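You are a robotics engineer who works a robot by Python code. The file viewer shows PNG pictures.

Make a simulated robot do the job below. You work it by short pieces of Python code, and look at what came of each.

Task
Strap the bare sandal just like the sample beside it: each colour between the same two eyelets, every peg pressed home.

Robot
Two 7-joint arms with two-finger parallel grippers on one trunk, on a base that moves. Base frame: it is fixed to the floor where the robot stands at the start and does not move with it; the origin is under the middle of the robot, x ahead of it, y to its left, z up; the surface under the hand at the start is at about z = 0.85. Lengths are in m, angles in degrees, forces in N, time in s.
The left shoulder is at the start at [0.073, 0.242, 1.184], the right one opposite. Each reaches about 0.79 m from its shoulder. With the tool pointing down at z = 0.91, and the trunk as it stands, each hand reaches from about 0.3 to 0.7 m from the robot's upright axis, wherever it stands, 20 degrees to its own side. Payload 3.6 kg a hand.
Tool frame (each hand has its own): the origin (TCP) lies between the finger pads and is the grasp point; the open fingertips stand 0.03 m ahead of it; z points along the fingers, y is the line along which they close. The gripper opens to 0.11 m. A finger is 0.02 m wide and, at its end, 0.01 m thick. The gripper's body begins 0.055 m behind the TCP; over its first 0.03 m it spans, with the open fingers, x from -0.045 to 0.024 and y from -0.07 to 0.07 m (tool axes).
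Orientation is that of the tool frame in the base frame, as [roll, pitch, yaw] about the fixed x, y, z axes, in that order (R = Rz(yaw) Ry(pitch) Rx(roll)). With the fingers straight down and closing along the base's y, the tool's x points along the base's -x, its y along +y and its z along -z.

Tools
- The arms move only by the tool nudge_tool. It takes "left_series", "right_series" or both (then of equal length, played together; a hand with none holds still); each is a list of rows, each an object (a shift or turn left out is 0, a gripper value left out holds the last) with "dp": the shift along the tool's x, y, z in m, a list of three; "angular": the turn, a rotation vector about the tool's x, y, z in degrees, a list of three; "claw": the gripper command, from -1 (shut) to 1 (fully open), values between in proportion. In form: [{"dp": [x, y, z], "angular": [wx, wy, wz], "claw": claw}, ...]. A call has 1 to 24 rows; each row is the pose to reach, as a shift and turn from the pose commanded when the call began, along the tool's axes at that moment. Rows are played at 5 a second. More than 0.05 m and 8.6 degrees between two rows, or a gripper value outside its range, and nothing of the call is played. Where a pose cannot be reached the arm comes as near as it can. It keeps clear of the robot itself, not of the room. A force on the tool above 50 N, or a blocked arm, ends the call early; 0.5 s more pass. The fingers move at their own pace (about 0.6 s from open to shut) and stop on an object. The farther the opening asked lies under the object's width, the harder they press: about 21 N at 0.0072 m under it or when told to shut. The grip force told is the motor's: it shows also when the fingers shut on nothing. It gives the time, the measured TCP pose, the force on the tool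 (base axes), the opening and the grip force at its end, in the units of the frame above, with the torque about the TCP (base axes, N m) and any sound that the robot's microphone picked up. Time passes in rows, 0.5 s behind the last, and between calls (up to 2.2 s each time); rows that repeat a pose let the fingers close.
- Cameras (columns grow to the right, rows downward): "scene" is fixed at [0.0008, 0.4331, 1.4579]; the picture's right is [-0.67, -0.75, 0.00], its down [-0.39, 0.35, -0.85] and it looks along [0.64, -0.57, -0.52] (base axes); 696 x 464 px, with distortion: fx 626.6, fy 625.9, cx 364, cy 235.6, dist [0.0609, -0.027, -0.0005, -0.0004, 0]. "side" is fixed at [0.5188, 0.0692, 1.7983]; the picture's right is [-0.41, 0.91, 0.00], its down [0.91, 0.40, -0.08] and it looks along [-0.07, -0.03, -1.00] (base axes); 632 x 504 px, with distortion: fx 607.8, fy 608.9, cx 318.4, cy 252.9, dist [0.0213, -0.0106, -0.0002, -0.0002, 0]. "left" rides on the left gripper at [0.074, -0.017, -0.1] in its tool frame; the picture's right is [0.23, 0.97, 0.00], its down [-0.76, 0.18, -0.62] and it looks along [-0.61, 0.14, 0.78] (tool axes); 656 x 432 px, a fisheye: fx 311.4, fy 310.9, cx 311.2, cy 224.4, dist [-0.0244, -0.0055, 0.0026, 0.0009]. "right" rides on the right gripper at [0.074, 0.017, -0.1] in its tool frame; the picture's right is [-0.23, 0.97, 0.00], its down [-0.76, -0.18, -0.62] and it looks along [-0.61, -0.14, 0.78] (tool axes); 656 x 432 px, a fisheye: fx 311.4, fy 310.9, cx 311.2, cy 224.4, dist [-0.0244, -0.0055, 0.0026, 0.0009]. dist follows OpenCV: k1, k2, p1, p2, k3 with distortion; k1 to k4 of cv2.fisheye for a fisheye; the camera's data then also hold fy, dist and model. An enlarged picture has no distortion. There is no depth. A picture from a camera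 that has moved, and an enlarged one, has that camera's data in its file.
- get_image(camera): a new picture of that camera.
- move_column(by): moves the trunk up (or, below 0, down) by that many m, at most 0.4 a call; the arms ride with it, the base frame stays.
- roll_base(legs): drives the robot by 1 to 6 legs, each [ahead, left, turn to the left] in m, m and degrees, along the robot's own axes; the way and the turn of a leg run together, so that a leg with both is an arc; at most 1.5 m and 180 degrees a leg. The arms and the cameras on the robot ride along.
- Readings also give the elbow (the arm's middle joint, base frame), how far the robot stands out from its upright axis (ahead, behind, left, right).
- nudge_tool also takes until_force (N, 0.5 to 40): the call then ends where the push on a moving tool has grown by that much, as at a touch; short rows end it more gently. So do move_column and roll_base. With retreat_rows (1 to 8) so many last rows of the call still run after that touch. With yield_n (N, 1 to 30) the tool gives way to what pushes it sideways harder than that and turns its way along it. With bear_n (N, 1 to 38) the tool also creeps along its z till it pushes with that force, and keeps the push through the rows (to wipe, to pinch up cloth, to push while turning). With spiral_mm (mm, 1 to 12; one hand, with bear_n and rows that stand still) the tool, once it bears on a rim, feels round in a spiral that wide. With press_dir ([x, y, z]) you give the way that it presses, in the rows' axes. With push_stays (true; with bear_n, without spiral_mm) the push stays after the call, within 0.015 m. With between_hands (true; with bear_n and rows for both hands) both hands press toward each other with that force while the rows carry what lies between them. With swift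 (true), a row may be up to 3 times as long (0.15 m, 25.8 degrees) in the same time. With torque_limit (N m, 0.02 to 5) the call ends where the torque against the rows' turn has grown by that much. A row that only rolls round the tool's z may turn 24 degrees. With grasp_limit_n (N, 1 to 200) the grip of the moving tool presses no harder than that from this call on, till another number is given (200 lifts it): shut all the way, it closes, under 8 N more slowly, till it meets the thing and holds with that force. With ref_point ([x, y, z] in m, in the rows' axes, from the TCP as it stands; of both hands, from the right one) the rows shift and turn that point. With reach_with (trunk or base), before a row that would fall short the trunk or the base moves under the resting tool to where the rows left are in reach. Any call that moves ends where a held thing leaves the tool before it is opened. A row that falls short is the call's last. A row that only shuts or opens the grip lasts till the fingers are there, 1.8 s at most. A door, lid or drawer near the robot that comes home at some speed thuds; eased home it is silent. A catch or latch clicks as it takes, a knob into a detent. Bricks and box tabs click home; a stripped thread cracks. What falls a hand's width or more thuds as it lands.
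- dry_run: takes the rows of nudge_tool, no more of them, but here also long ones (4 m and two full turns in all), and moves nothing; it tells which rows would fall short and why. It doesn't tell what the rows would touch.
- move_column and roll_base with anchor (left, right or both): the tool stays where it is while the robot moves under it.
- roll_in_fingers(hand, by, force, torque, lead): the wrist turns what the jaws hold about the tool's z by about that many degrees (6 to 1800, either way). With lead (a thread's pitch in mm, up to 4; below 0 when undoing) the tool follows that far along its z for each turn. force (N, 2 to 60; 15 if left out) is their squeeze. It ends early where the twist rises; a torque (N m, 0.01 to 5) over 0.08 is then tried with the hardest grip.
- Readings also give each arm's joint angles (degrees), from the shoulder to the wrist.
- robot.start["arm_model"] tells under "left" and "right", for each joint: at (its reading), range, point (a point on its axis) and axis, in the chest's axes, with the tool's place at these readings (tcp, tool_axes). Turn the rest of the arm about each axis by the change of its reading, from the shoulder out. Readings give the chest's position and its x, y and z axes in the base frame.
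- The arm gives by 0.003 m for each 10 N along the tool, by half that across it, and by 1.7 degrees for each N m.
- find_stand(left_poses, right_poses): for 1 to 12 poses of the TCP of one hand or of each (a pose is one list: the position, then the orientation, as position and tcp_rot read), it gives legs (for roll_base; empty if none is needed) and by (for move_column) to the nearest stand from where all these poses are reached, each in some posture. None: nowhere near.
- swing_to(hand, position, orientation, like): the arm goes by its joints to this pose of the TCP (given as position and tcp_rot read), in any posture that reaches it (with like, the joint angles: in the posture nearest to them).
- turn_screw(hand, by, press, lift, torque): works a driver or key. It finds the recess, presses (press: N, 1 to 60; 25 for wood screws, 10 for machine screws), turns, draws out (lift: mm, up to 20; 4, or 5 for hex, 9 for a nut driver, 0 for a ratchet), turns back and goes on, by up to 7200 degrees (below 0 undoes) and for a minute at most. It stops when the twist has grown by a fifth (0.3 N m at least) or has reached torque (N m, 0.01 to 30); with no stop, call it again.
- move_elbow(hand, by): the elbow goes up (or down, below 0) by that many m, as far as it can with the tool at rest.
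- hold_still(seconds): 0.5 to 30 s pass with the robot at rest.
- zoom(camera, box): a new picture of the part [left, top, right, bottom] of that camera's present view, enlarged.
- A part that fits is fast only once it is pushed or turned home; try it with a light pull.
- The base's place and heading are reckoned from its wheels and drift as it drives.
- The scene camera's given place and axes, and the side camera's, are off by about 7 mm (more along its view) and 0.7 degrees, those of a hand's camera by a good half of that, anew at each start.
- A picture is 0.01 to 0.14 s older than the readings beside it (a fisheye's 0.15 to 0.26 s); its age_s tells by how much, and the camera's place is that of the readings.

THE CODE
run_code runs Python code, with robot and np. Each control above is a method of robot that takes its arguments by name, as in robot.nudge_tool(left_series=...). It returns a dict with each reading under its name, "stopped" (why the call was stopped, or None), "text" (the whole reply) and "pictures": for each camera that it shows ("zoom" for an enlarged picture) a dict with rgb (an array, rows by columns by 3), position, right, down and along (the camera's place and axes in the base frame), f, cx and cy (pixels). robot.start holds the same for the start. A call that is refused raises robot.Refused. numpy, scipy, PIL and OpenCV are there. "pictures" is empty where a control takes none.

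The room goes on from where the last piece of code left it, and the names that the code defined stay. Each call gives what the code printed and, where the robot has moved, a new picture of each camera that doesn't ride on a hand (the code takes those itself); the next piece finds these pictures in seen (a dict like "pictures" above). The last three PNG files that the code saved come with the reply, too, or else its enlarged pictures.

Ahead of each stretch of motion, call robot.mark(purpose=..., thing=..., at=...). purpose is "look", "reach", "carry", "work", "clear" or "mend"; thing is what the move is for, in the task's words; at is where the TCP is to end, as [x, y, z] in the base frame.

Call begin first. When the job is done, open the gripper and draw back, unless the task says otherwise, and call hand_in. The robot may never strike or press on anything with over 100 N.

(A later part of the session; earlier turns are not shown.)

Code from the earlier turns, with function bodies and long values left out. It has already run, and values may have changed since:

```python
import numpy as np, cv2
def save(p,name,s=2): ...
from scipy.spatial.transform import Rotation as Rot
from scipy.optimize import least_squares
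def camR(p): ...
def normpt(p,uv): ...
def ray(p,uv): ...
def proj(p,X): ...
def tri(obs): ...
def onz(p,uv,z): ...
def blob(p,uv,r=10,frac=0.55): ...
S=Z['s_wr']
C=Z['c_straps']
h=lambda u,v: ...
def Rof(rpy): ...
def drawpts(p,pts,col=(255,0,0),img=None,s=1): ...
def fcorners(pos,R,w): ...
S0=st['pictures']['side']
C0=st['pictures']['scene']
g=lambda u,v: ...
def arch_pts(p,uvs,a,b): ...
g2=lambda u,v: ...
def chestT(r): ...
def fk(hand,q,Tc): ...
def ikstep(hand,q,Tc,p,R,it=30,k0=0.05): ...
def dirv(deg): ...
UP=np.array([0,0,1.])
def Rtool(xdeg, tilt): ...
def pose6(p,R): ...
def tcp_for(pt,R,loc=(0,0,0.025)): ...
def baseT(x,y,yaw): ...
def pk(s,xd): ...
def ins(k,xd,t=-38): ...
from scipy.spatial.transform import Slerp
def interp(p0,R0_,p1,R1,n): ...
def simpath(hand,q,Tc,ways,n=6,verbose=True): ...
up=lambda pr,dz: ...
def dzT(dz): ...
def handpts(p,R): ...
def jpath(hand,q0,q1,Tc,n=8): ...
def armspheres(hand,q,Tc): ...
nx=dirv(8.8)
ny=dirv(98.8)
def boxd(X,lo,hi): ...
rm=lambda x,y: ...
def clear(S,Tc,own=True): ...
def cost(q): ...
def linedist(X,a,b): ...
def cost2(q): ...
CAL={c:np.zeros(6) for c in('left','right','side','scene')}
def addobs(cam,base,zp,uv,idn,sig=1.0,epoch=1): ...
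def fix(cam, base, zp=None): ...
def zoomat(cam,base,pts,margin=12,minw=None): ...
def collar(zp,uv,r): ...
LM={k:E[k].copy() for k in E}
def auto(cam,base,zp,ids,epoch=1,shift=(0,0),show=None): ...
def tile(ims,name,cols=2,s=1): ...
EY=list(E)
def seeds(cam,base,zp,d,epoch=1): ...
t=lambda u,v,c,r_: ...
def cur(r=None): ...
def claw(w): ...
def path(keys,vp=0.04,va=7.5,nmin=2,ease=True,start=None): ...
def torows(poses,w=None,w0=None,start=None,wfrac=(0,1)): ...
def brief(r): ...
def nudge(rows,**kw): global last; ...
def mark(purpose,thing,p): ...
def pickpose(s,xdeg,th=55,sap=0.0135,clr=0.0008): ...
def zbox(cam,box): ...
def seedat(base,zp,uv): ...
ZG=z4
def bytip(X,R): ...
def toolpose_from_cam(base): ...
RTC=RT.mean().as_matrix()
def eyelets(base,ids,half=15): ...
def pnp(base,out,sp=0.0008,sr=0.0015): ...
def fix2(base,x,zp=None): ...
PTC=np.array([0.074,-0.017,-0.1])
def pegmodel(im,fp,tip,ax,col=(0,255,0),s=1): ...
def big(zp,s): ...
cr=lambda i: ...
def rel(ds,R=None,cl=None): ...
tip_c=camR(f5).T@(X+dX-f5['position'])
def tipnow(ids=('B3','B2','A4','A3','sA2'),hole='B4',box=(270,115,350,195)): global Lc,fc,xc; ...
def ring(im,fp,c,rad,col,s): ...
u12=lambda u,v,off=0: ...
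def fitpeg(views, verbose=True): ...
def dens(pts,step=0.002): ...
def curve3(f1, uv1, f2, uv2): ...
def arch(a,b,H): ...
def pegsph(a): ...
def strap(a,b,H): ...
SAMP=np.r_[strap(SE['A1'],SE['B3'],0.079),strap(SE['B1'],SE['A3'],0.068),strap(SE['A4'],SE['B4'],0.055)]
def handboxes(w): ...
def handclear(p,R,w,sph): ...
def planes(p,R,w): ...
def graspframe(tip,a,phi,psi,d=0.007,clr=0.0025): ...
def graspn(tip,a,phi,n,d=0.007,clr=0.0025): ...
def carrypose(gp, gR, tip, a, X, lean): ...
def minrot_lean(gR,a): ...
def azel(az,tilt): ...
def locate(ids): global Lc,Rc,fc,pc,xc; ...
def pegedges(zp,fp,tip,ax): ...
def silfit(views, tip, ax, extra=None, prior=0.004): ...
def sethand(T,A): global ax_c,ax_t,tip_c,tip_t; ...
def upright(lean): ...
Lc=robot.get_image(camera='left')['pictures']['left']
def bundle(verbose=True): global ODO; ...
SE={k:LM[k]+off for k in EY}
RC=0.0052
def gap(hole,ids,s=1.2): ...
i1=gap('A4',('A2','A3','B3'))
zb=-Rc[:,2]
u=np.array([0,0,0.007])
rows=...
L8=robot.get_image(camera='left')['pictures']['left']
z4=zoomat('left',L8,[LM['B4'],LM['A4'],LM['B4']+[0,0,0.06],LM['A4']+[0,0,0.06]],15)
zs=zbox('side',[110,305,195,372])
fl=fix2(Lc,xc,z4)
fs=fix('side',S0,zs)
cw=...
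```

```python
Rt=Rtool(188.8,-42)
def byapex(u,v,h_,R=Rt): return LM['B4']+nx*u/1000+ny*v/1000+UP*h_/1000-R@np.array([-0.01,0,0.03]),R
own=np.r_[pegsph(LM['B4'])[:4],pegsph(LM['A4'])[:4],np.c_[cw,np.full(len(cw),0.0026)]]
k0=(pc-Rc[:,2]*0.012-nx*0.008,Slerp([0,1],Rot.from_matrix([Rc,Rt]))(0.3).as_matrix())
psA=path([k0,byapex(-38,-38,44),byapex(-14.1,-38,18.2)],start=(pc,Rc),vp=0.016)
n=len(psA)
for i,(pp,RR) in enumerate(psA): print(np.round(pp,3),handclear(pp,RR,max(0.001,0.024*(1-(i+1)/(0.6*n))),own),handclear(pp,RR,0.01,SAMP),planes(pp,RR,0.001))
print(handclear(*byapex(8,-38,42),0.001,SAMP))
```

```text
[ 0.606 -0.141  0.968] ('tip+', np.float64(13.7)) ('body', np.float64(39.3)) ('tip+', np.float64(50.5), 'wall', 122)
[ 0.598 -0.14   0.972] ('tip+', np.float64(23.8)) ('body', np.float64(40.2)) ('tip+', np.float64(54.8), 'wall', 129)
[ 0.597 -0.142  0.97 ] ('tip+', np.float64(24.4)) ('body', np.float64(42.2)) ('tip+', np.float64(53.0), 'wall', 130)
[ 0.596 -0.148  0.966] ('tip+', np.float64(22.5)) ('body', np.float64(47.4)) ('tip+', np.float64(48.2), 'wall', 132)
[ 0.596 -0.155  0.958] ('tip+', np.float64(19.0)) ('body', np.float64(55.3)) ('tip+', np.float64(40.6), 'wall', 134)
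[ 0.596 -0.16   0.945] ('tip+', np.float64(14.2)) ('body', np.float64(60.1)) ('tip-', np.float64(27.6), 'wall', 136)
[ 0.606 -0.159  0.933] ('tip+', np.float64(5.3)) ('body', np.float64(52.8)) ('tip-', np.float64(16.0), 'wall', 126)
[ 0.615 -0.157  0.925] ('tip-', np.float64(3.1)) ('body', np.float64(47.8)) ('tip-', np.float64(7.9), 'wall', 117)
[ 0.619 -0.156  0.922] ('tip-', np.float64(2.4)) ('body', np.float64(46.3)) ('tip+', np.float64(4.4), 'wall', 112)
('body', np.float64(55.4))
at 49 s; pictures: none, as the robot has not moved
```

```python
mark('mend','white strap, bent arch',byapex(7,-38,41)[0])
nudge(torows(psA,start=(pc,Rc),w=0.0005,wfrac=(0,0.6)))
psB=path([byapex(-6,-38,31),byapex(7,-38,41)],start=psA[-1],vp=0.005)
nudge(torows(psB,start=psA[-1]),until_force=3)
L8=robot.get_image(camera='left')['pictures']['left']
z4=zoomat('left',L8,[LM['B4'],LM['A4'],LM['B4']+[0,0,0.06],LM['A4']+[0,0,0.06]],15);zs=zbox('side',[110,305,195,372]);tile([big(z4,1.2),big(zs,1.2)],'t',2,1)
```

```text
{'t': 50.8, 'stopped': None, 'left_position': [0.6189, -0.1567, 0.922], 'left_tcp_rot': [-179.8, 41.9, -171.2], 'left_ft_force': [-0.1, 0.1, -0.1], 'left_wrist_torque': [-0.01, -0.02, 0.02], 'left_width': 0.0, 'left_gripper_force': 16.4, 'left_joint angles': [74.2, 11.5, -87.8, 107.7, 67.8, -124.2, 137.8], 'left_elbow': [0.472, 0.1138, 1.0506]}
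["left joints allow a turn about the tool's z of: [330.0, -90.0]"]
{'t': 52.9, 'stopped': None, 'left_position': [0.6427, -0.1554, 0.9443], 'left_tcp_rot': [-179.8, 41.8, -171.2], 'left_ft_force': [-0.4, -0.6, -1.2], 'left_wrist_torque': [-0.01, 0.06, -0.02], 'left_width': 0.0, 'left_gripper_force': 16.6, 'left_joint angles': [76.7, 11.5, -84.8, 105.2, 69.7, -122.5, 133.3], 'left_elbow': [0.4779, 0.1111, 1.0695]}
["left joints allow a turn about the tool's z of: [320.0, -90.0]"]
at 53 s; pictures: scene, side, t.png
```

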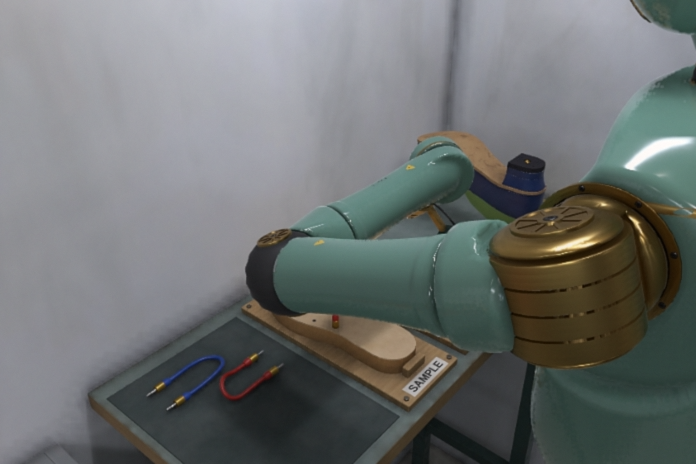

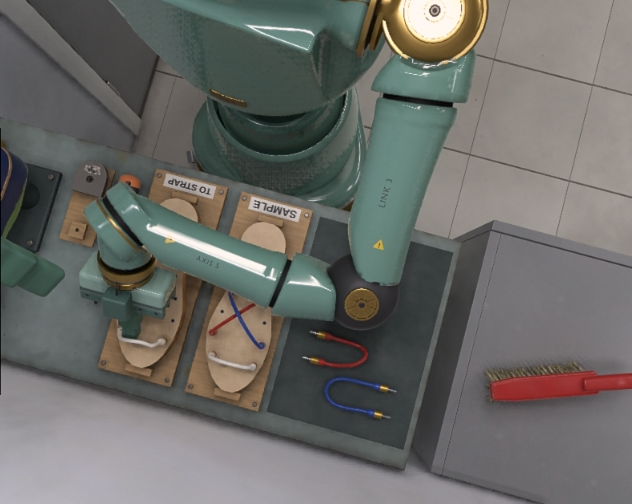

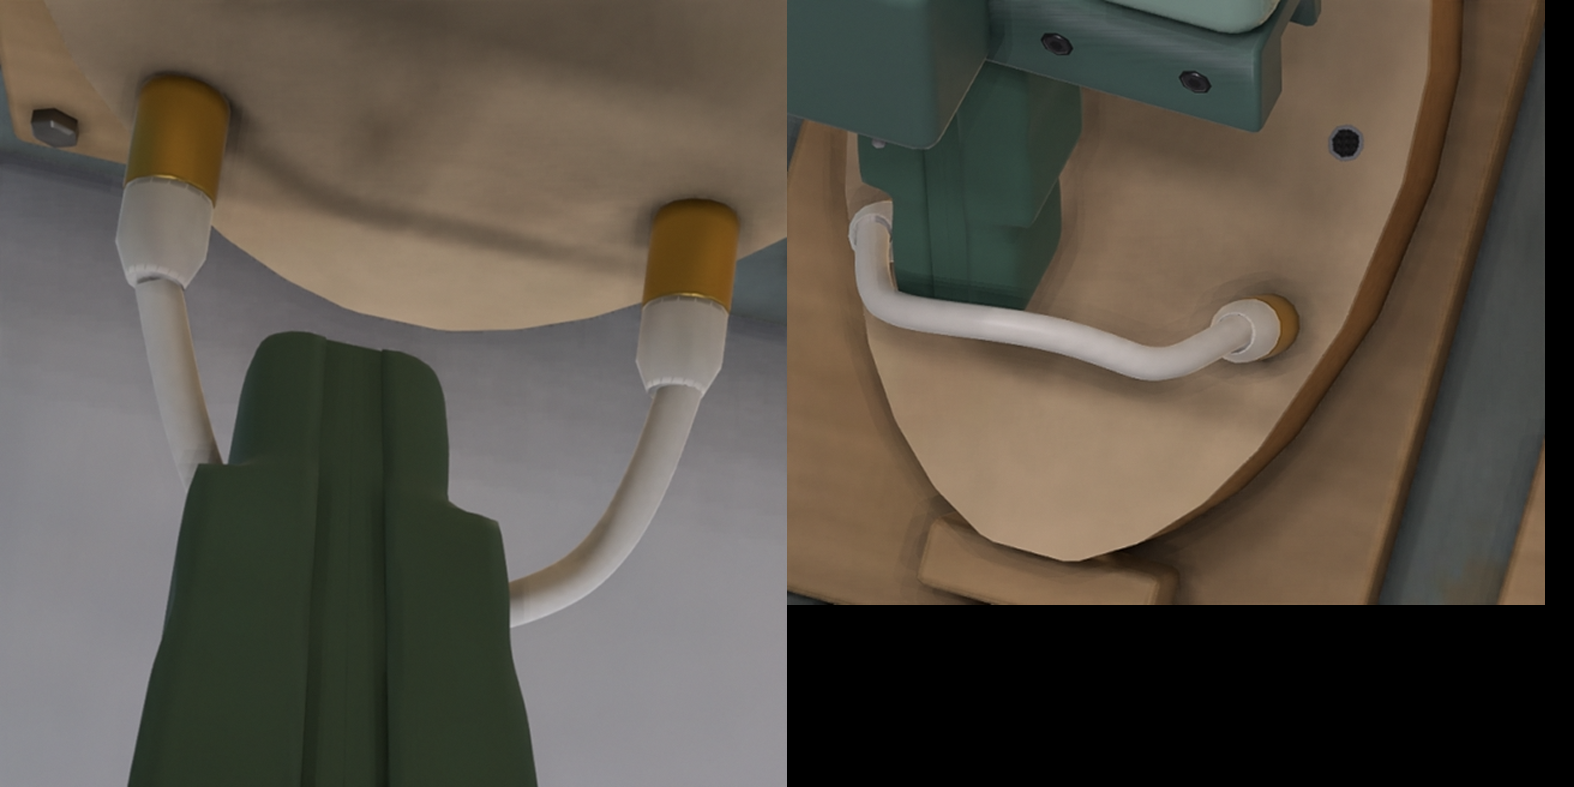

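```python
fS=fix('side',S0,S);fC=fix('scene',C0,C)
cr_=curve3(fS,[h(*x) for x in[(574,632),(750,685),(870,730),(918,795),(870,870),(740,912),(620,912),(503,888)]],fC,[h(*x) for x in[(897,411),(800,485),(730,540),(670,550),(620,510),(602,445),(625,395),(690,362),(757,319)]])
print(np.round(cr_[::8],4))
SAMP=np.r_[strap(SE['A1'],SE['B3'],0.079),strap(SE['B1'],SE['A3'],0.068),strap(SE['A4'],SE['B4'],0.055)]
WH=strap(LM['A4'],LM['B4'],0.055)
def pegaz(fp,tip,end):
    d=onz(fp,tip,0.8584)-onz(fp,end,0.8584);return np.degrees(np.arctan2(d[1],d[0]))%360
print('az r1',pegaz(fS,*[pts_ for pts_ in(h(343,570),h(574,632))]),'w1',pegaz(fS,h(495,68),h(722,136)))
gp,gR=pickpose('r1',279.7,sap=0.0135,clr=0.0);print(gp)
red=np.c_[cr_,np.full(len(cr_),0.0026)]
for w in(0.022,0.01): print(w,handclear(gp,gR,w,red))
p,R=psB[-1]
ks=[(p-nx*0.035+UP*0.004,R),(np.array([0.55,-0.11,1.02]),Rtool(200,-22)),(np.array([0.53,0.05,1.025]),Rtool(245,18)),(gp+[0,0,0.03],gR)]
ps=path(ks,start=(p,R),va=8,vp=0.045);print(len(ps))
for pp,RR in ps: print(np.round(pp,3),handclear(pp,RR,0.024,np.r_[SAMP,WH,red]),planes(pp,RR,0.024))
print(robot.dry_run(left_series=torows(ps[:24],start=(p,R)))['text'])
```

```text
[[0.5512 0.1131 0.8576]
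 [0.5509 0.1283 0.8565]
 [0.5474 0.1425 0.8553]
 [0.5461 0.157  0.856 ]
 [0.5522 0.1696 0.8652]
 [0.5664 0.1668 0.8651]
 [0.5762 0.1556 0.8711]
 [0.5833 0.1431 0.8643]
 [0.5888 0.1298 0.8566]]
az r1 279.00447351546495 w1 277.25004703558733
[0.549  0.1224 0.8789]
0.022 ('tip-', np.float64(7.5))
0.01 ('tip-', np.float64(2.2))
20
[ 0.617 -0.158  0.946] ('tip-', np.float64(13.3)) ('tip-', np.float64(29.1), 'wall', 115)
[ 0.582 -0.151  0.967] ('tip-', np.float64(48.0)) ('tip+', np.float64(48.8), 'wall', 149)
[ 0.563 -0.134  0.997] ('tip+', np.float64(67.3)) ('tip+', np.float64(77.9), 'wall', 166)
[ 0.553 -0.118  1.016] ('tip+', np.float64(60.2)) ('tip+', np.float64(96.5), 'wall', 167)
[ 0.548 -0.103  1.021] ('tip+', np.float64(51.0)) ('tip-', np.float64(100.4), 'wall', 159)
[ 0.544 -0.087  1.022] ('tip+', np.float64(41.2)) ('tip-', np.float64(101.5), 'wall', 151)
[ 0.541 -0.067  1.023] ('tip+', np.float64(36.7)) ('tip-', np.float64(102.7), 'wall', 144)
[ 0.537 -0.046  1.023] ('tip-', np.float64(33.7)) ('tip-', np.float64(104.0), 'wall', 138)
[ 0.535 -0.023  1.024] ('tip-', np.float64(27.7)) ('tip-', np.float64(104.6), 'wall', 127)
[0.532 0.    1.025] ('tip-', np.float64(30.3)) ('tip-', np.float64(104.6), 'wall', 114)
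[0.531 0.022 1.025] ('tip-', np.float64(40.7)) ('tip-', np.float64(104.7), 'wall', 104)
[0.53  0.041 1.025] ('tip-', np.float64(51.1)) ('tip-', np.float64(104.8), 'wall', 99)
[0.53  0.057 1.024] ('tip-', np.float64(58.4)) ('tip+', np.float64(104.0), 'wall', 96)
[0.531 0.07  1.017] ('tip-', np.float64(62.0)) ('tip+', np.float64(96.3), 'wall', 96)
[0.533 0.083 1.003] ('tip-', np.float64(63.4)) ('tip+', np.float64(82.9), 'wall', 98)
[0.536 0.095 0.984] ('tip-', np.float64(64.5)) ('tip+', np.float64(65.2), 'wall', 97)
[0.539 0.105 0.963] ('tip-', np.float64(66.3)) ('tip+', np.float64(44.6), 'wall', 97)
[0.543 0.114 0.938] ('tip-', np.float64(53.3)) ('tip+', np.float64(22.0), 'wall', 97)
[0.547 0.12  0.918] ('tip-', np.float64(34.6)) ('tip+', np.float64(3.3), 'wall', 98)
[0.549 0.122 0.909] ('tip-', np.float64(27.1)) ('tip+', np.float64(-4.9), 'wall', 97)
every row is in reach
at 53 s; pictures: scene, side
```

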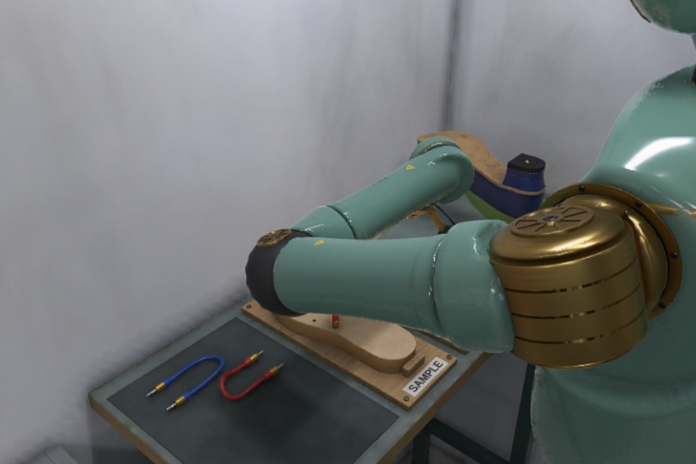

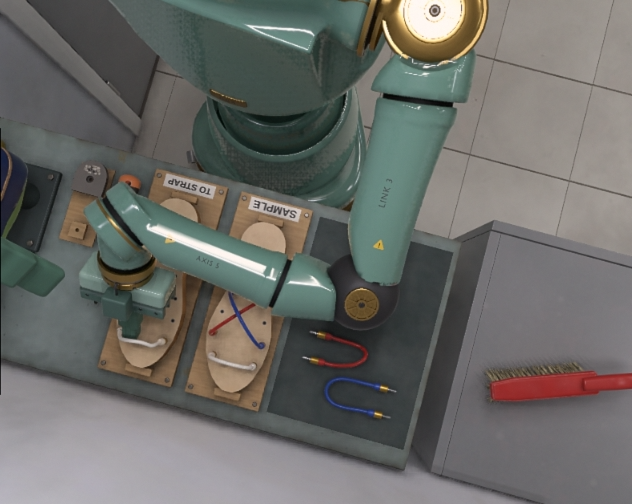

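```python
gp,gR=pickpose('r1',279.2,sap=0.0135,clr=0.0)
ks=[(p-nx*0.035+UP*0.004,R),(np.array([0.55,-0.11,1.028]),Rtool(200,-22)),(np.array([0.53,0.05,1.033]),Rtool(245,18)),(gp+[0,0,0.025],gR)]
ps=path(ks,start=(p,R),va=7.5,vp=0.04);print(len(ps))
mark('reach','red strap, first peg',gp)
nudge(torows(ps,start=(p,R),w=0.024,w0=0.001,wfrac=(0.2,0.7)))
Lc=robot.get_image(camera='left')['pictures']['left'];save(Lc,'L',1.6)
zs=zbox('side',[290,290,395,375]);z4=zbox('left',[240,125,370,255]);zw=zbox('side',[110,305,195,372])
tile([z4['rgb'],zs['rgb'],zw['rgb']],'t',3,0.8)
```

```text
21
{'t': 58.5, 'stopped': None, 'left_position': [0.5512, 0.119, 0.9024], 'left_tcp_rot': [179.8, -55.2, -80.6], 'left_ft_force': [-0.4, -0.7, -0.4], 'left_wrist_torque': [0.0, 0.04, 0.02], 'left_width': 0.0241, 'left_gripper_force': 0.0, 'left_joint angles': [58.9, 73.1, -73.6, 99.3, 152.1, -61.6, 108.0], 'left_elbow': [0.2656, 0.3563, 1.1126]}
["left joints allow a turn about the tool's z of: [350.0, -70.0]"]
at 59 s; pictures: scene, side, L.png, t.png
```

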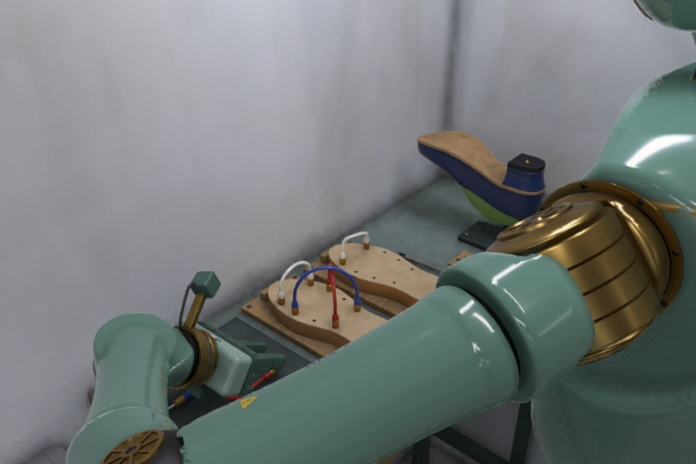

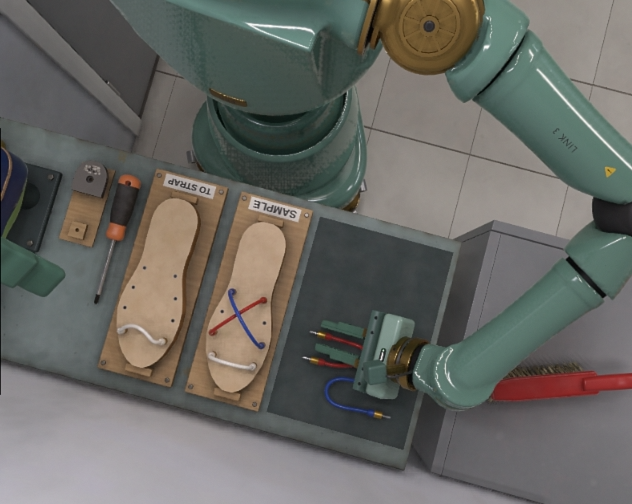

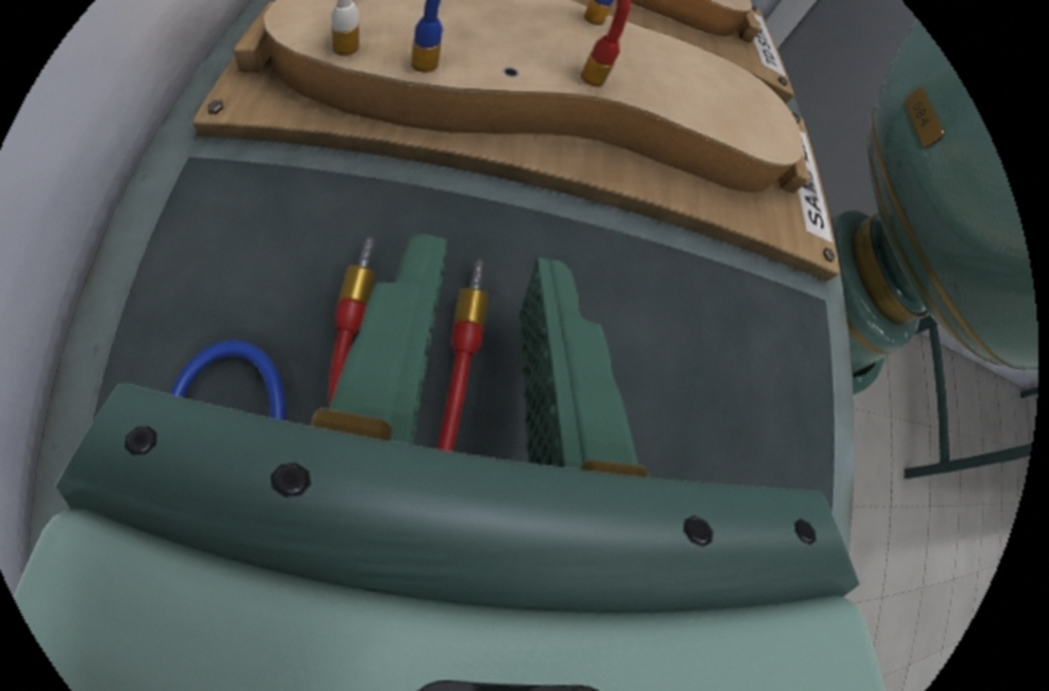

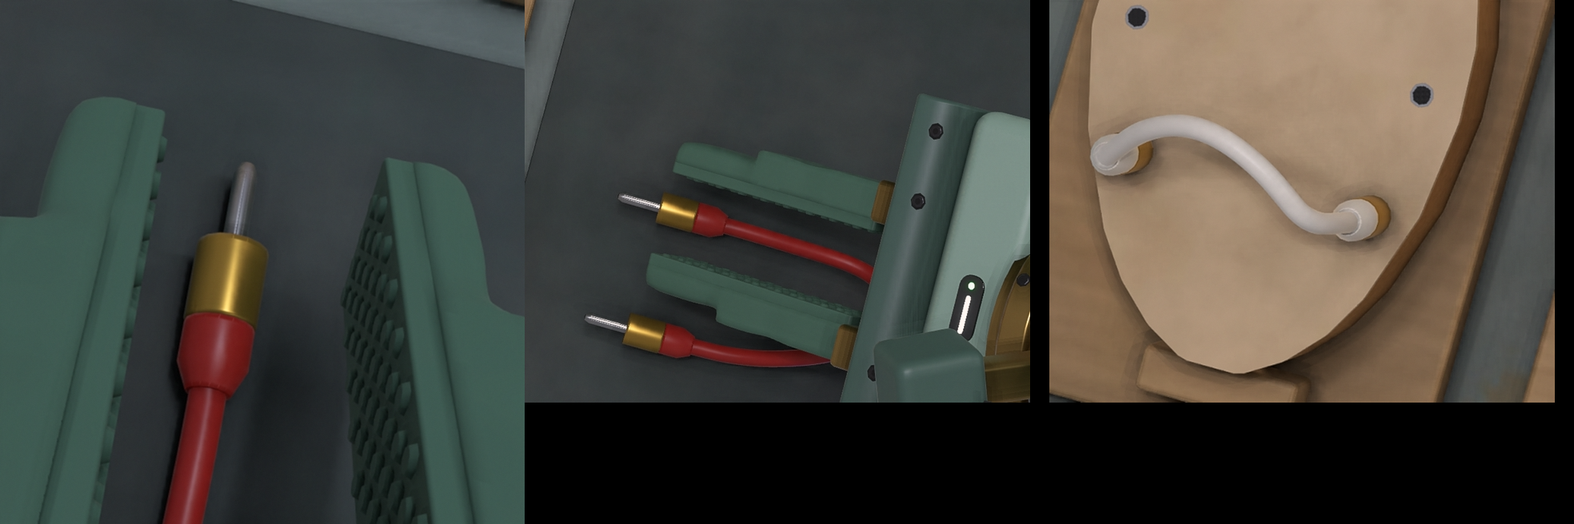

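```python
def toolfrom(f):
    Rm=RTC@Rot.from_rotvec(CAL['left'][3:]).as_matrix();pm=PTC+RTC@CAL['left'][:3]
    R=camR(f)@Rm.T;U,_,V=np.linalg.svd(R);R=U@V;return f['position']-R@pm,R
def matpeg(zp,tip,end):
    f=fix('left',Lc,zp);T=onz(f,tip,0.8584);En=onz(f,end,0.8584);a=(T-En)/np.linalg.norm(T-En);print('len',np.linalg.norm(T-En),'az',np.degrees(np.arctan2(a[1],a[0]))%360);return T,a
def pickfrom(T,az,th=55,sap=0.0135,clr=0.0):
    a=dirv(az);R=Rtool(az,th);apex=T-a*(0.0137+sap)+UP*(-0.0052+clr);return apex-R@np.array([-0.01,0,0.03]),R
T,a=matpeg(z4,(247/0.8,163/0.8),(204/0.8,397/0.8))
pc,Rc=toolfrom(fix('left',Lc));gp,gR=pickfrom(T,279.2);print(pc,gp,T,LM['r1']+dirv(279.2)*0.0197)
ps=[(pc+(gp+[0,0,0.005]-pc)*f,gR) for f in (0.35,0.7,1)]+[(gp+[0,0,z],gR) for z in np.arange(0.004,-0.0041,-0.001)]
nudge(torows(ps,start=(pc,Rc)),until_force=2.5)
Lc=robot.get_image(camera='left')['pictures']['left'];z4=zbox('left',[240,125,370,255]);save(z4,'t',1.1)
```

```text
len 0.03617957078499857 az 277.78971440997714
[0.5485 0.1214 0.9024] [0.5483 0.1232 0.8786] [0.5556 0.0777 0.8584] [0.5566 0.077  0.8585]
{'t': 61.8, 'stopped': "stopped in row 12 (left hand): the force on the tool changed by as much as was asked; the commanded pose now lies on the row's line, as far along as the tool got", 'left_position': [0.5504, 0.1229, 0.8773], 'left_tcp_rot': [179.9, -55.3, -80.7], 'left_ft_force': [0.2, 0.6, 1.2], 'left_wrist_torque': [-0.04, -0.01, -0.02], 'left_width': 0.0238, 'left_gripper_force': 0.0, 'left_joint angles': [56.1, 71.1, -73.6, 96.1, 152.5, -60.9, 104.0], 'left_elbow': [0.271, 0.3492, 1.1029]}
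["left joints allow a turn about the tool's z of: [340.0, -80.0]", "stopped in row 12 (left hand): the force on the tool changed by as much as was asked; the commanded pose now lies on the row's line, as far along as the tool got"]
at 62 s; pictures: scene, side, t.png
```

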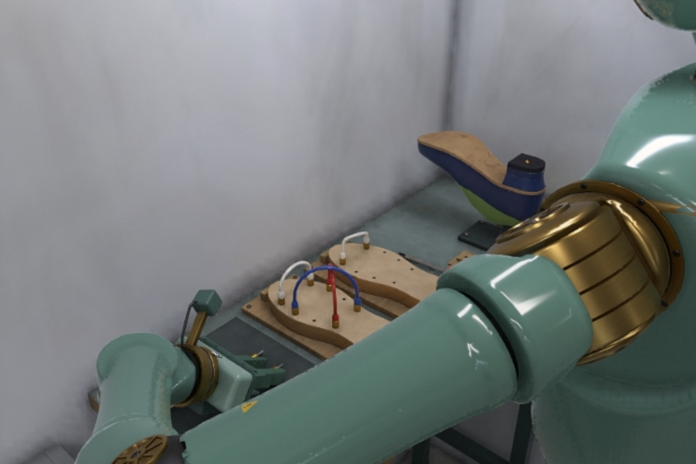

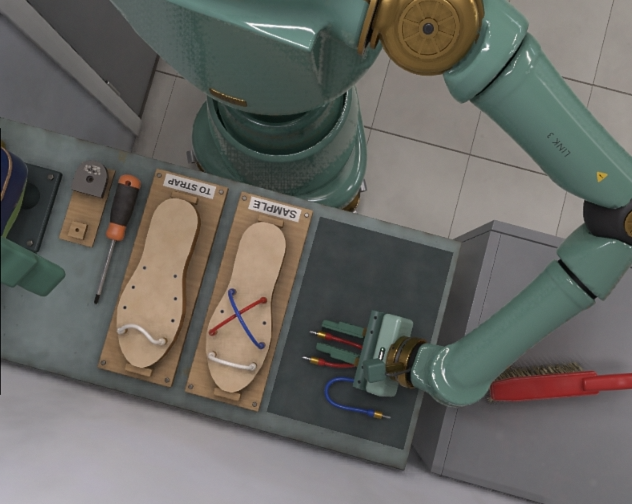

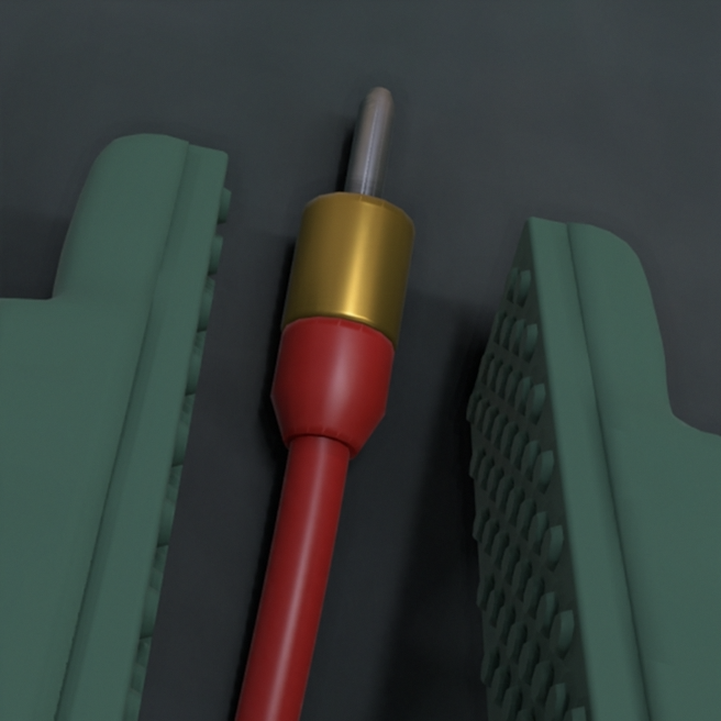

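```python
rows=rel([(0,0.0002,0.0006)]*5)
for r_ in rows[1:]: r_['claw']=-1
nudge(rows)
Lc=robot.get_image(camera='left')['pictures']['left'];z4=zbox('left',[240,125,370,255]);ZG2=z4;LG2=Lc
tile([big(z4,1.1),big(ZG,1.1)],'t',2,1)
fc=fix('left',Lc);pc,Rc=toolfrom(fc)
tip_t=np.array([0.0097,0.0,0.049]);ax_t=np.array([np.sin(np.radians(35)),0,np.cos(np.radians(35))])
for lean in(200,208,215,222,230):
    ks=[bytip((0.556,0.078,0.92),Rtool(276,50)),bytip((0.53,0.04,1.02),Rtool(245,15)),bytip((0.545,-0.10,1.02),Rtool(215,-22)),bytip(LM['B1']+[0,0,0.04],Rtool(lean,-35)),bytip(LM['B1']+[0,0,-0.015],Rtool(lean,-35))]
    ps=path(ks,start=(pc,Rc),vp=0.06,va=9)
    print(lean,len(ps),robot.dry_run(left_series=torows(ps,start=(pc,Rc)))['text'])
```

```text
{'t': 63.0, 'stopped': None, 'left_position': [0.5502, 0.1224, 0.8778], 'left_tcp_rot': [179.8, -55.3, -80.7], 'left_ft_force': [0.0, 0.2, 0.5], 'left_wrist_torque': [0.0, 0.03, 0.01], 'left_width': 0.0094, 'left_gripper_force': 21.3, 'left_joint angles': [56.1, 71.1, -73.7, 96.3, 152.4, -60.7, 104.2], 'left_elbow': [0.271, 0.3492, 1.1029]}
['left_mean force: [0.35, 0.04, 0.08]', 'right_mean force: [-0.01, 0.04, 0.01]', "left joints allow a turn about the tool's z of: [340.0, -80.0]"]
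200 17 every row is in reach
208 16 every row is in reach
215 16 every row is in reach
222 17 left hand would fall short: row 17 (row 17: joint 2, 7 at its end (1 is at the shoulder); short by 0.01 m and 0.0 degrees; another posture of the arm reaches the last pose; with reach_with the robot looks for a place from which the rows are in reach)
230 17 left hand would fall short: row 16, 17 (row 16: joint 2, 7 at its end (1 is at the shoulder); short by 0.008 m and 0.0 degrees; another posture of the arm reaches the last pose; with reach_with the robot looks for a place from which the rows are in reach)
at 67 s; pictures: scene, side, t.png
```

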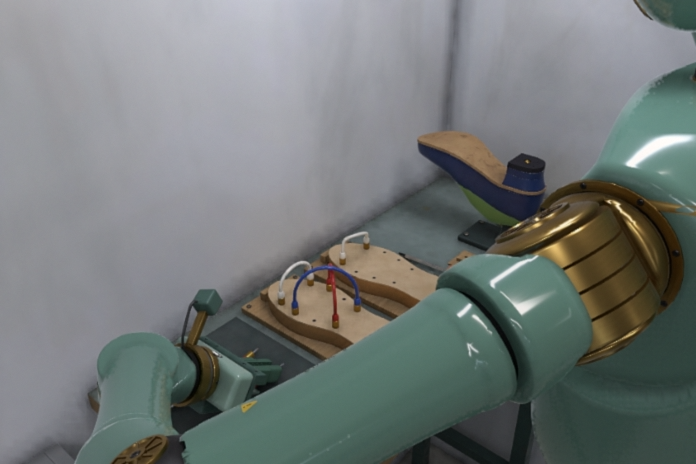

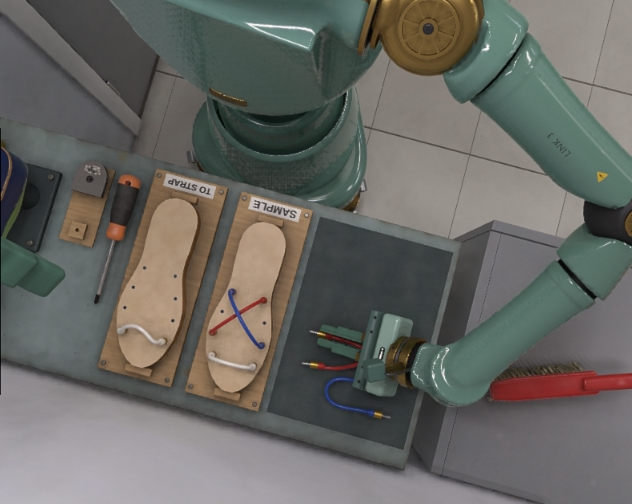

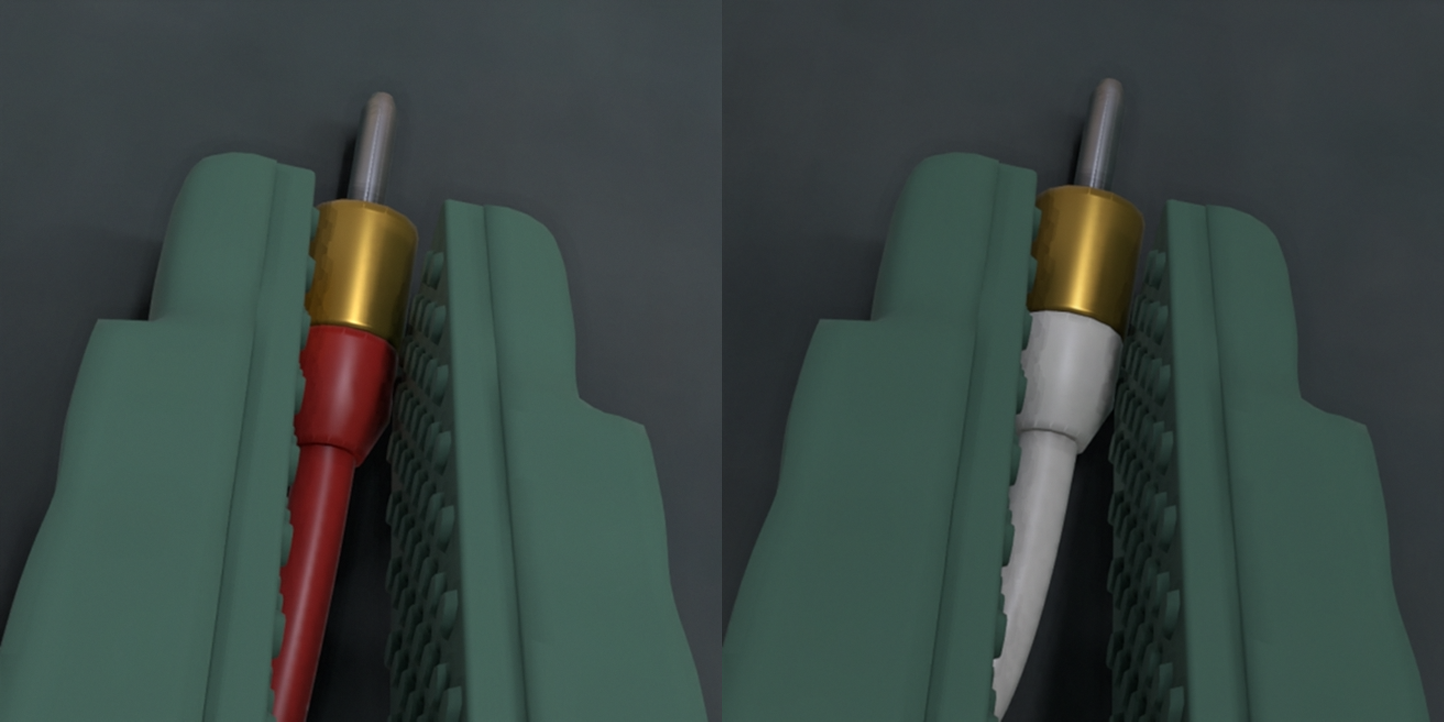

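```python
zs=zbox('side',[290,310,395,395]);save(zs,'t2',1.2)
tipc_w=np.array([-0.0008,-0.0436,0.1501])*(1+0.001/0.156)
d=camR(fc).T@ray(fix('left',Lc,z4),(382/1.1,94/1.1))[1];tip_c=d*0.1567;ax_c=camR(fc).T@Rc@ax_t
tip_t=Rc.T@(fc['position']+camR(fc)@tip_c-pc);print(tip_t)
Rin=Rtool(214,-35)
ks=[bytip((0.556,0.078,0.93),Rtool(276,50)),bytip((0.525,0.04,1.03),Rtool(245,15)),bytip((0.535,-0.10,1.03),Rtool(218,-22)),bytip(LM['B1']+[0.002,-0.004,0.055],Rin)]
ps=path(ks,start=(pc,Rc));print(len(ps))
print(min(handclear(pp,RR,0.01,np.r_[SAMP,WH])[1] for pp,RR in ps))
mark('carry','red strap, first peg',bytip(LM['B1']+[0,0,0.005],Rin)[0])
nudge(torows(ps,start=(pc,Rc)))
Lc=robot.get_image(camera='left')['pictures']['left'];save(Lc,'L',1.6)
fp=fix('left',Lc);print({k:np.round(proj(fp,LM[k])[0]) for k in EY+['sA2','sB2']})
```

```text
[0.0096 0.     0.0486]
19
74.2
{'t': 74.4, 'stopped': None, 'left_position': [0.546, -0.1544, 0.9874], 'left_tcp_rot': [179.7, 35.2, -146.1], 'left_ft_force': [0.0, -0.2, -0.6], 'left_wrist_torque': [0.02, -0.02, 0.0], 'left_width': 0.0094, 'left_gripper_force': 20.7, 'left_joint angles': [129.4, -8.6, -121.8, 112.1, 112.9, -89.9, 172.5], 'left_elbow': [0.4649, 0.0067, 1.328]}
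["left joints allow a turn about the tool's z of: [360.0, 0.0]"]
{'A1': array([257.,  31.]), 'A2': array([222.,  57.]), 'A3': array([201.,  82.]), 'A4': array([198., 108.]), 'B1': array([325.,  69.]), 'B2': array([308.,  99.]), 'B3': array([289., 121.]), 'B4': array([265., 135.]), 'sA2': array([381., 142.]), 'sB2': array([427., 172.])}
at 74 s; pictures: scene, side, t2.png, L.png
```

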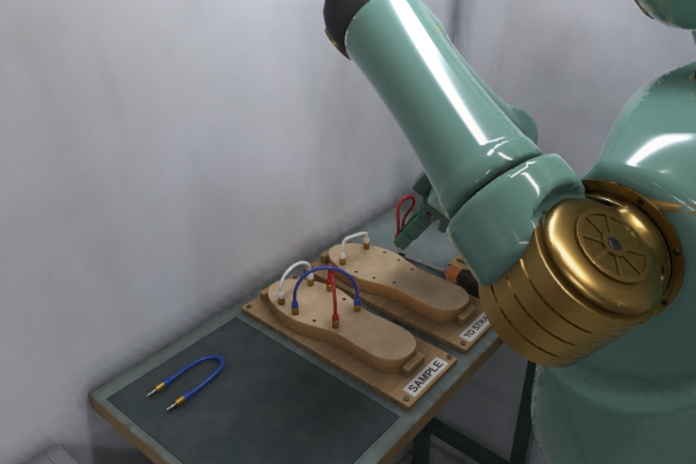

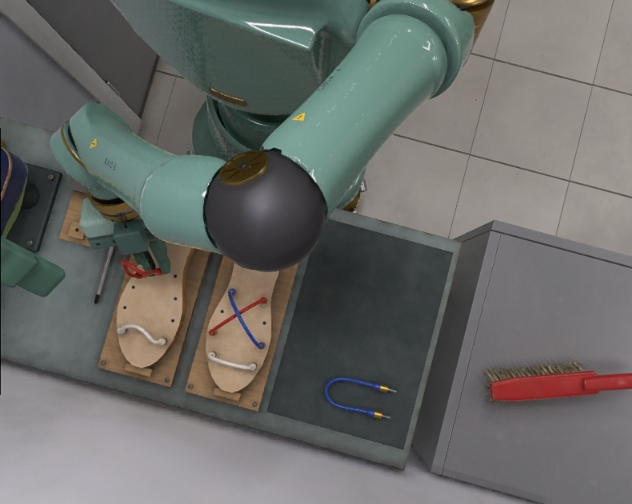

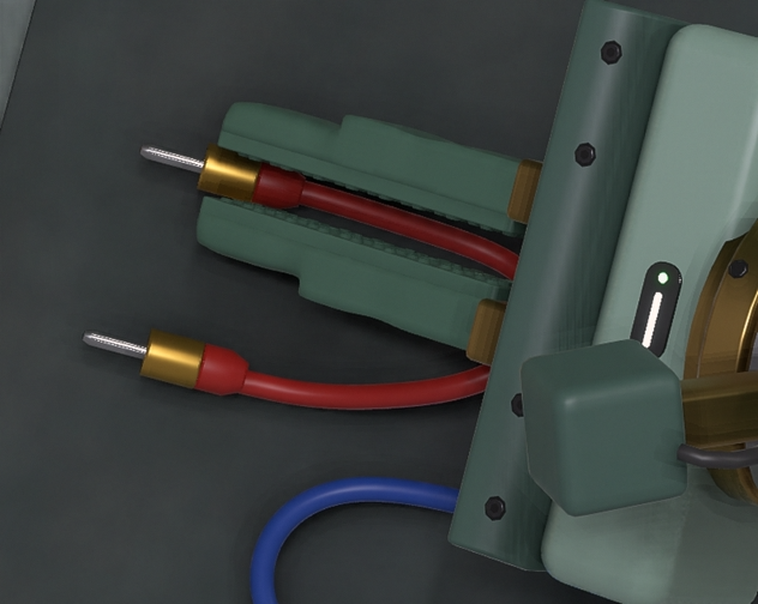

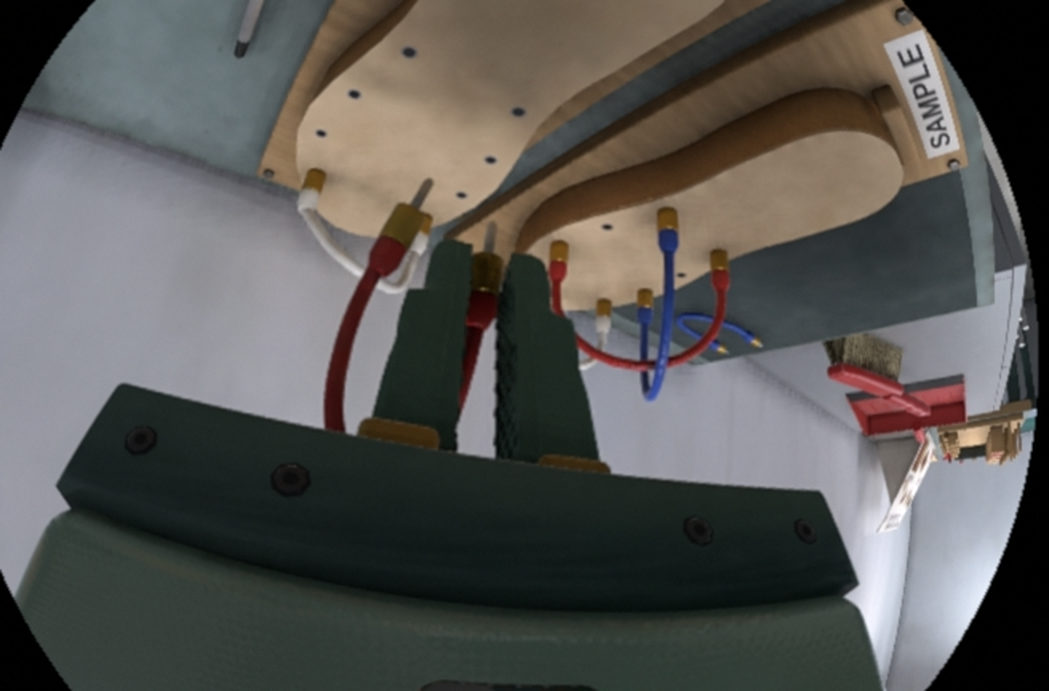

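```python
locate(('A1','A2','A3','B1','B2','B3','sA2'))
z4=zbox('left',[195,95,365,265]);zs=zbox('side',[110,235,190,300]);zc=zbox('scene',[370,185,445,265])
fl=fix2(Lc,xc,z4);fs=fix('side',S0,zs);fsn=fix('scene',C0,zc)
X=fc['position']+camR(fc)@tip_c;ax=camR(fc)@ax_c;print(X-LM['B1'],ax)
tile([pegmodel(big(z4,1.2),fl,X,ax,s=1.2),pegmodel(big(zs,1.2),fs,X,ax,s=1.2)],'t',2,1);save(pegmodel(big(zc,1.8),fsn,X,ax,s=1.8),'t2',1)
```

```text
pnp [-1.28 -0.85 -0.58] [ 0.17 -0.03 -0.02] res 0.03
tool by camera [ 0.5438 -0.154   0.9874] reading [0.546, -0.1544, 0.9874]
[-0.001  -0.0044  0.0542] [ 0.0008  0.0066 -1.    ]
at 74 s; pictures: t.png, t2.png
```

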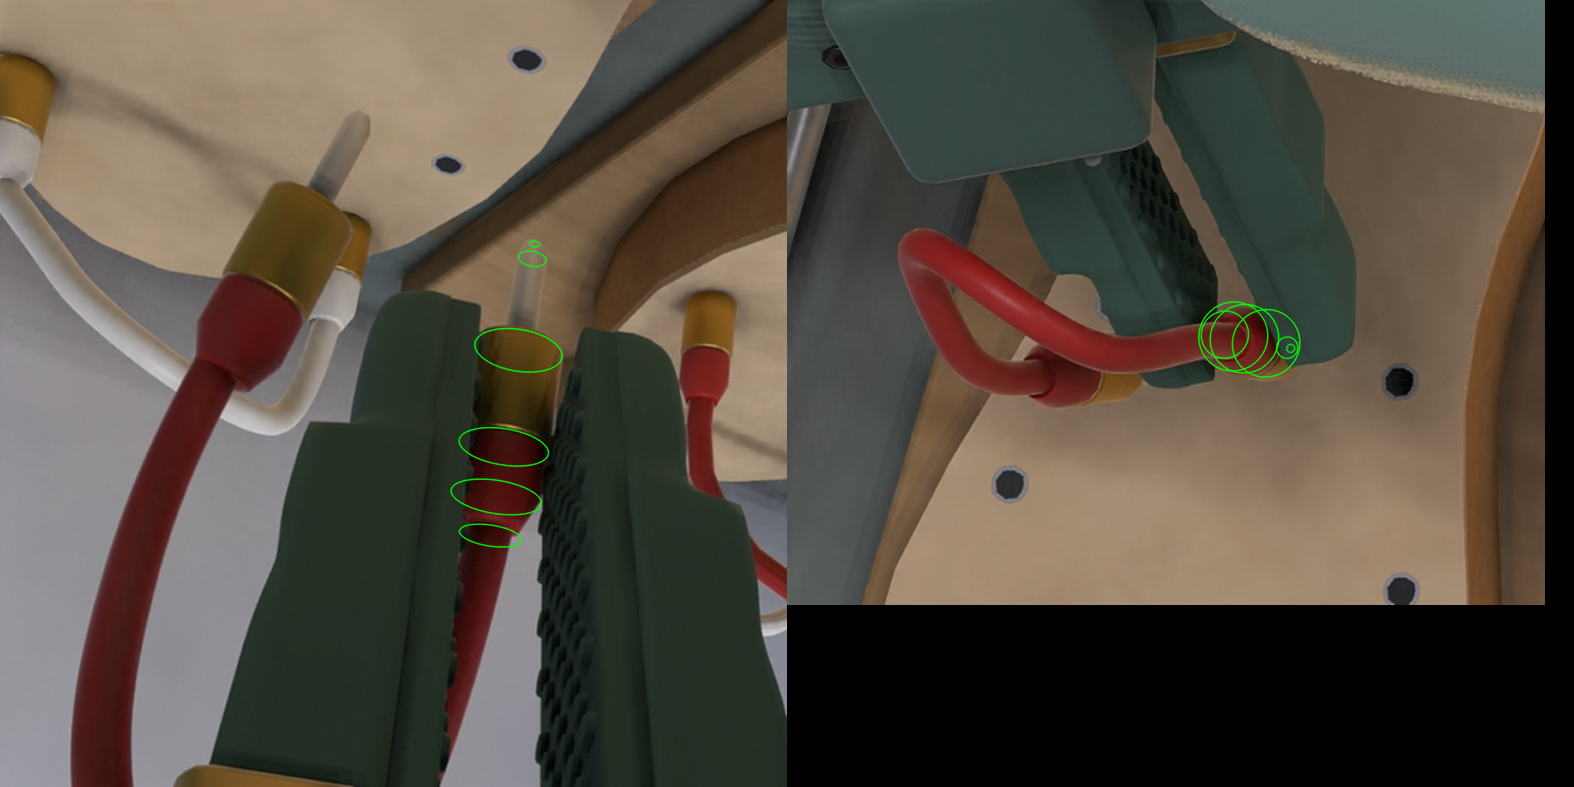

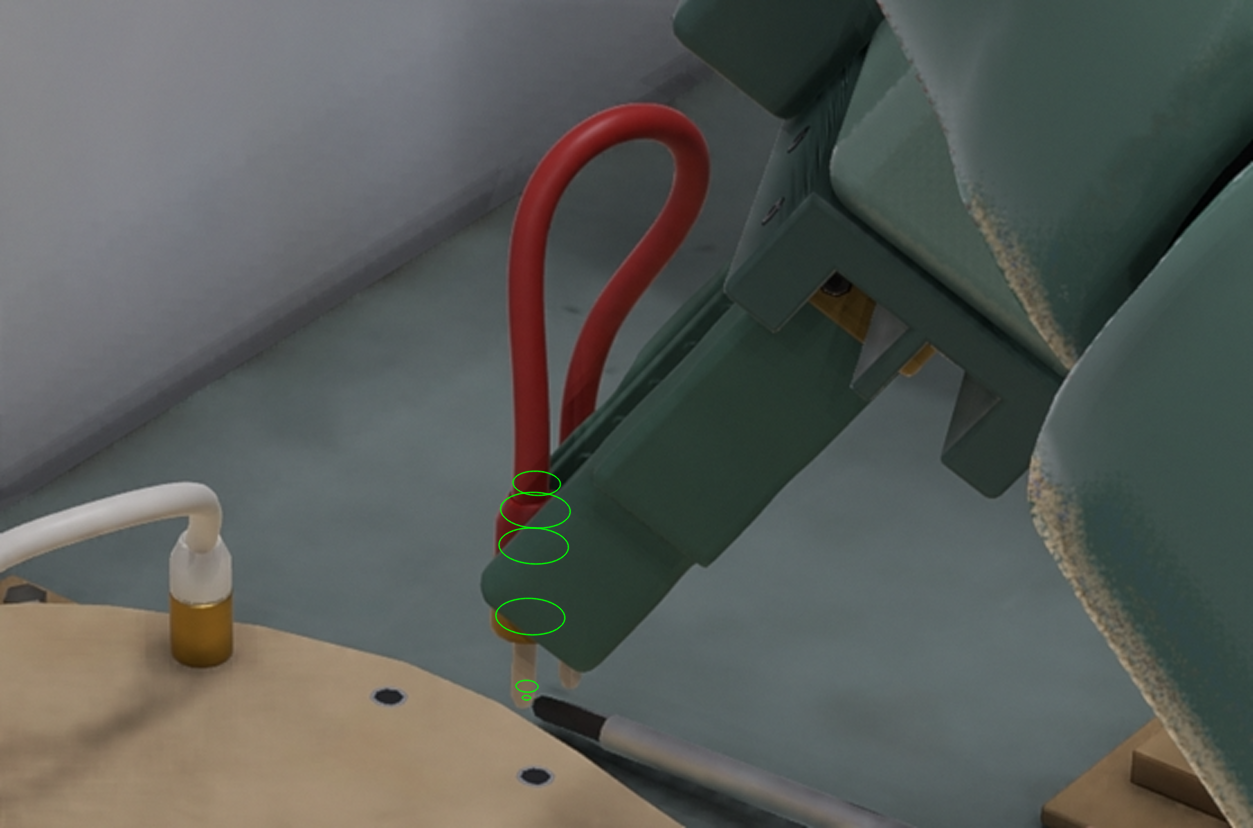

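```python
u18=lambda u,v:((u+.5)/1.8-.5,(v+.5)/1.8-.5)
v1=[('pt',0,0,u12(533,243)),('ring',0.0137,RC,u12(515,326)),('ring',0.0137,RC,u12(550,337)),('ring',0.0257,RC,u12(500,425)),('side',0,RC,u12(562,360)),('side',0,RC,u12(549,435)),('side',0,0.00175,u12(510,320)),('side',0,0.00175,u12(540,322)),('side',0,0.00175,u12(517,265)),('side',0,0.00175,u12(546,268))]
v2=[('pt',0,0,u18(522,704)),('side',0,0.00175,u18(513,660)),('side',0,0.00175,u18(535,660)),('side',0,RC,u18(491,618)),('side',0,RC,u18(496,530)),('ring',0.0137,RC,u18(520,642))]
T4,A4_=silfit([(fl,v1),(fsn,v2)],X,ax);print((T4-X)*1000)
Tf,Af=fitpeg([(fl,{0:u12(364,113),0.0137:u12(313,212),0.0257:u12(262,304),0.0362:u12(222,372)}),(fsn,{0:u18(570,685)}),(fs,{0.0362:u12(1042,378,787),0.0257:u12(1080,376,787)})]) if False else (None,None)
def fitpeg2(views,X0,A0):
    obs=[(ray(fp,uv),d) for fp,dd in views for d,uv in dd.items()]
    def res(x):
        a=x[3:]/np.linalg.norm(x[3:]);return np.concatenate([np.cross(x[:3]-a*d-o,dr) for (o,dr),d in obs]+[[np.linalg.norm(x[3:])-1]])
    s=least_squares(res,np.r_[X0,A0]);a=s.x[3:]/np.linalg.norm(s.x[3:])
    print('tip',s.x[:3],'axis',a,'az %.1f tilt %.1f'%(np.degrees(np.arctan2(a[1],a[0])),np.degrees(np.arccos(-a[2]))),'res',np.round(np.abs(s.fun).max()*1000,2));return s.x[:3],a
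Tf,Af=fitpeg2([(fl,{0:u12(364,113),0.0137:u12(313,212),0.0257:u12(262,304),0.0362:u12(222,372)}),(fsn,{0:u18(570,685)}),(fs,{0.0362:u12(1042,378,787),0.0257:u12(1080,376,787)})],X+[0.01,-0.02,-0.01],-UP)
print('free tip rel held',(Tf-T4)*1000,'boot end',(Tf-Af*0.0362-T4)*1000)
i1=pegmodel(pegmodel(big(z4,1.2),fl,T4,A4_,s=1.2),fl,Tf,Af,s=1.2);i2=pegmodel(pegmodel(big(zs,1.2),fs,T4,A4_,s=1.2),fs,Tf,Af,s=1.2)
tile([i1,i2],'t',2,1)
```

```text
tip [ 0.5606 -0.1419  0.9418] axis [-0.0071  0.0229 -0.9997] az 107.1 tilt 1.4 res [-0.7 -0.9 -1.7  2.   1.6  2.3 -0.9 -2.  -2.5  1.8  0.5 -1.7  2.   2.  -0.1 -1.3 -1.7 -0.8 -1.5  4. ]
[ 0.2135  0.5235 -0.4156]
tip [ 0.5705 -0.1618  0.9314] axis [-0.2133  0.1693 -0.9622] az 141.6 tilt 15.8 res 0.74
free tip rel held [  9.8624 -19.8866 -10.3362] boot end [ 17.5823 -26.0151  24.4961]
at 74 s; pictures: t.png
```

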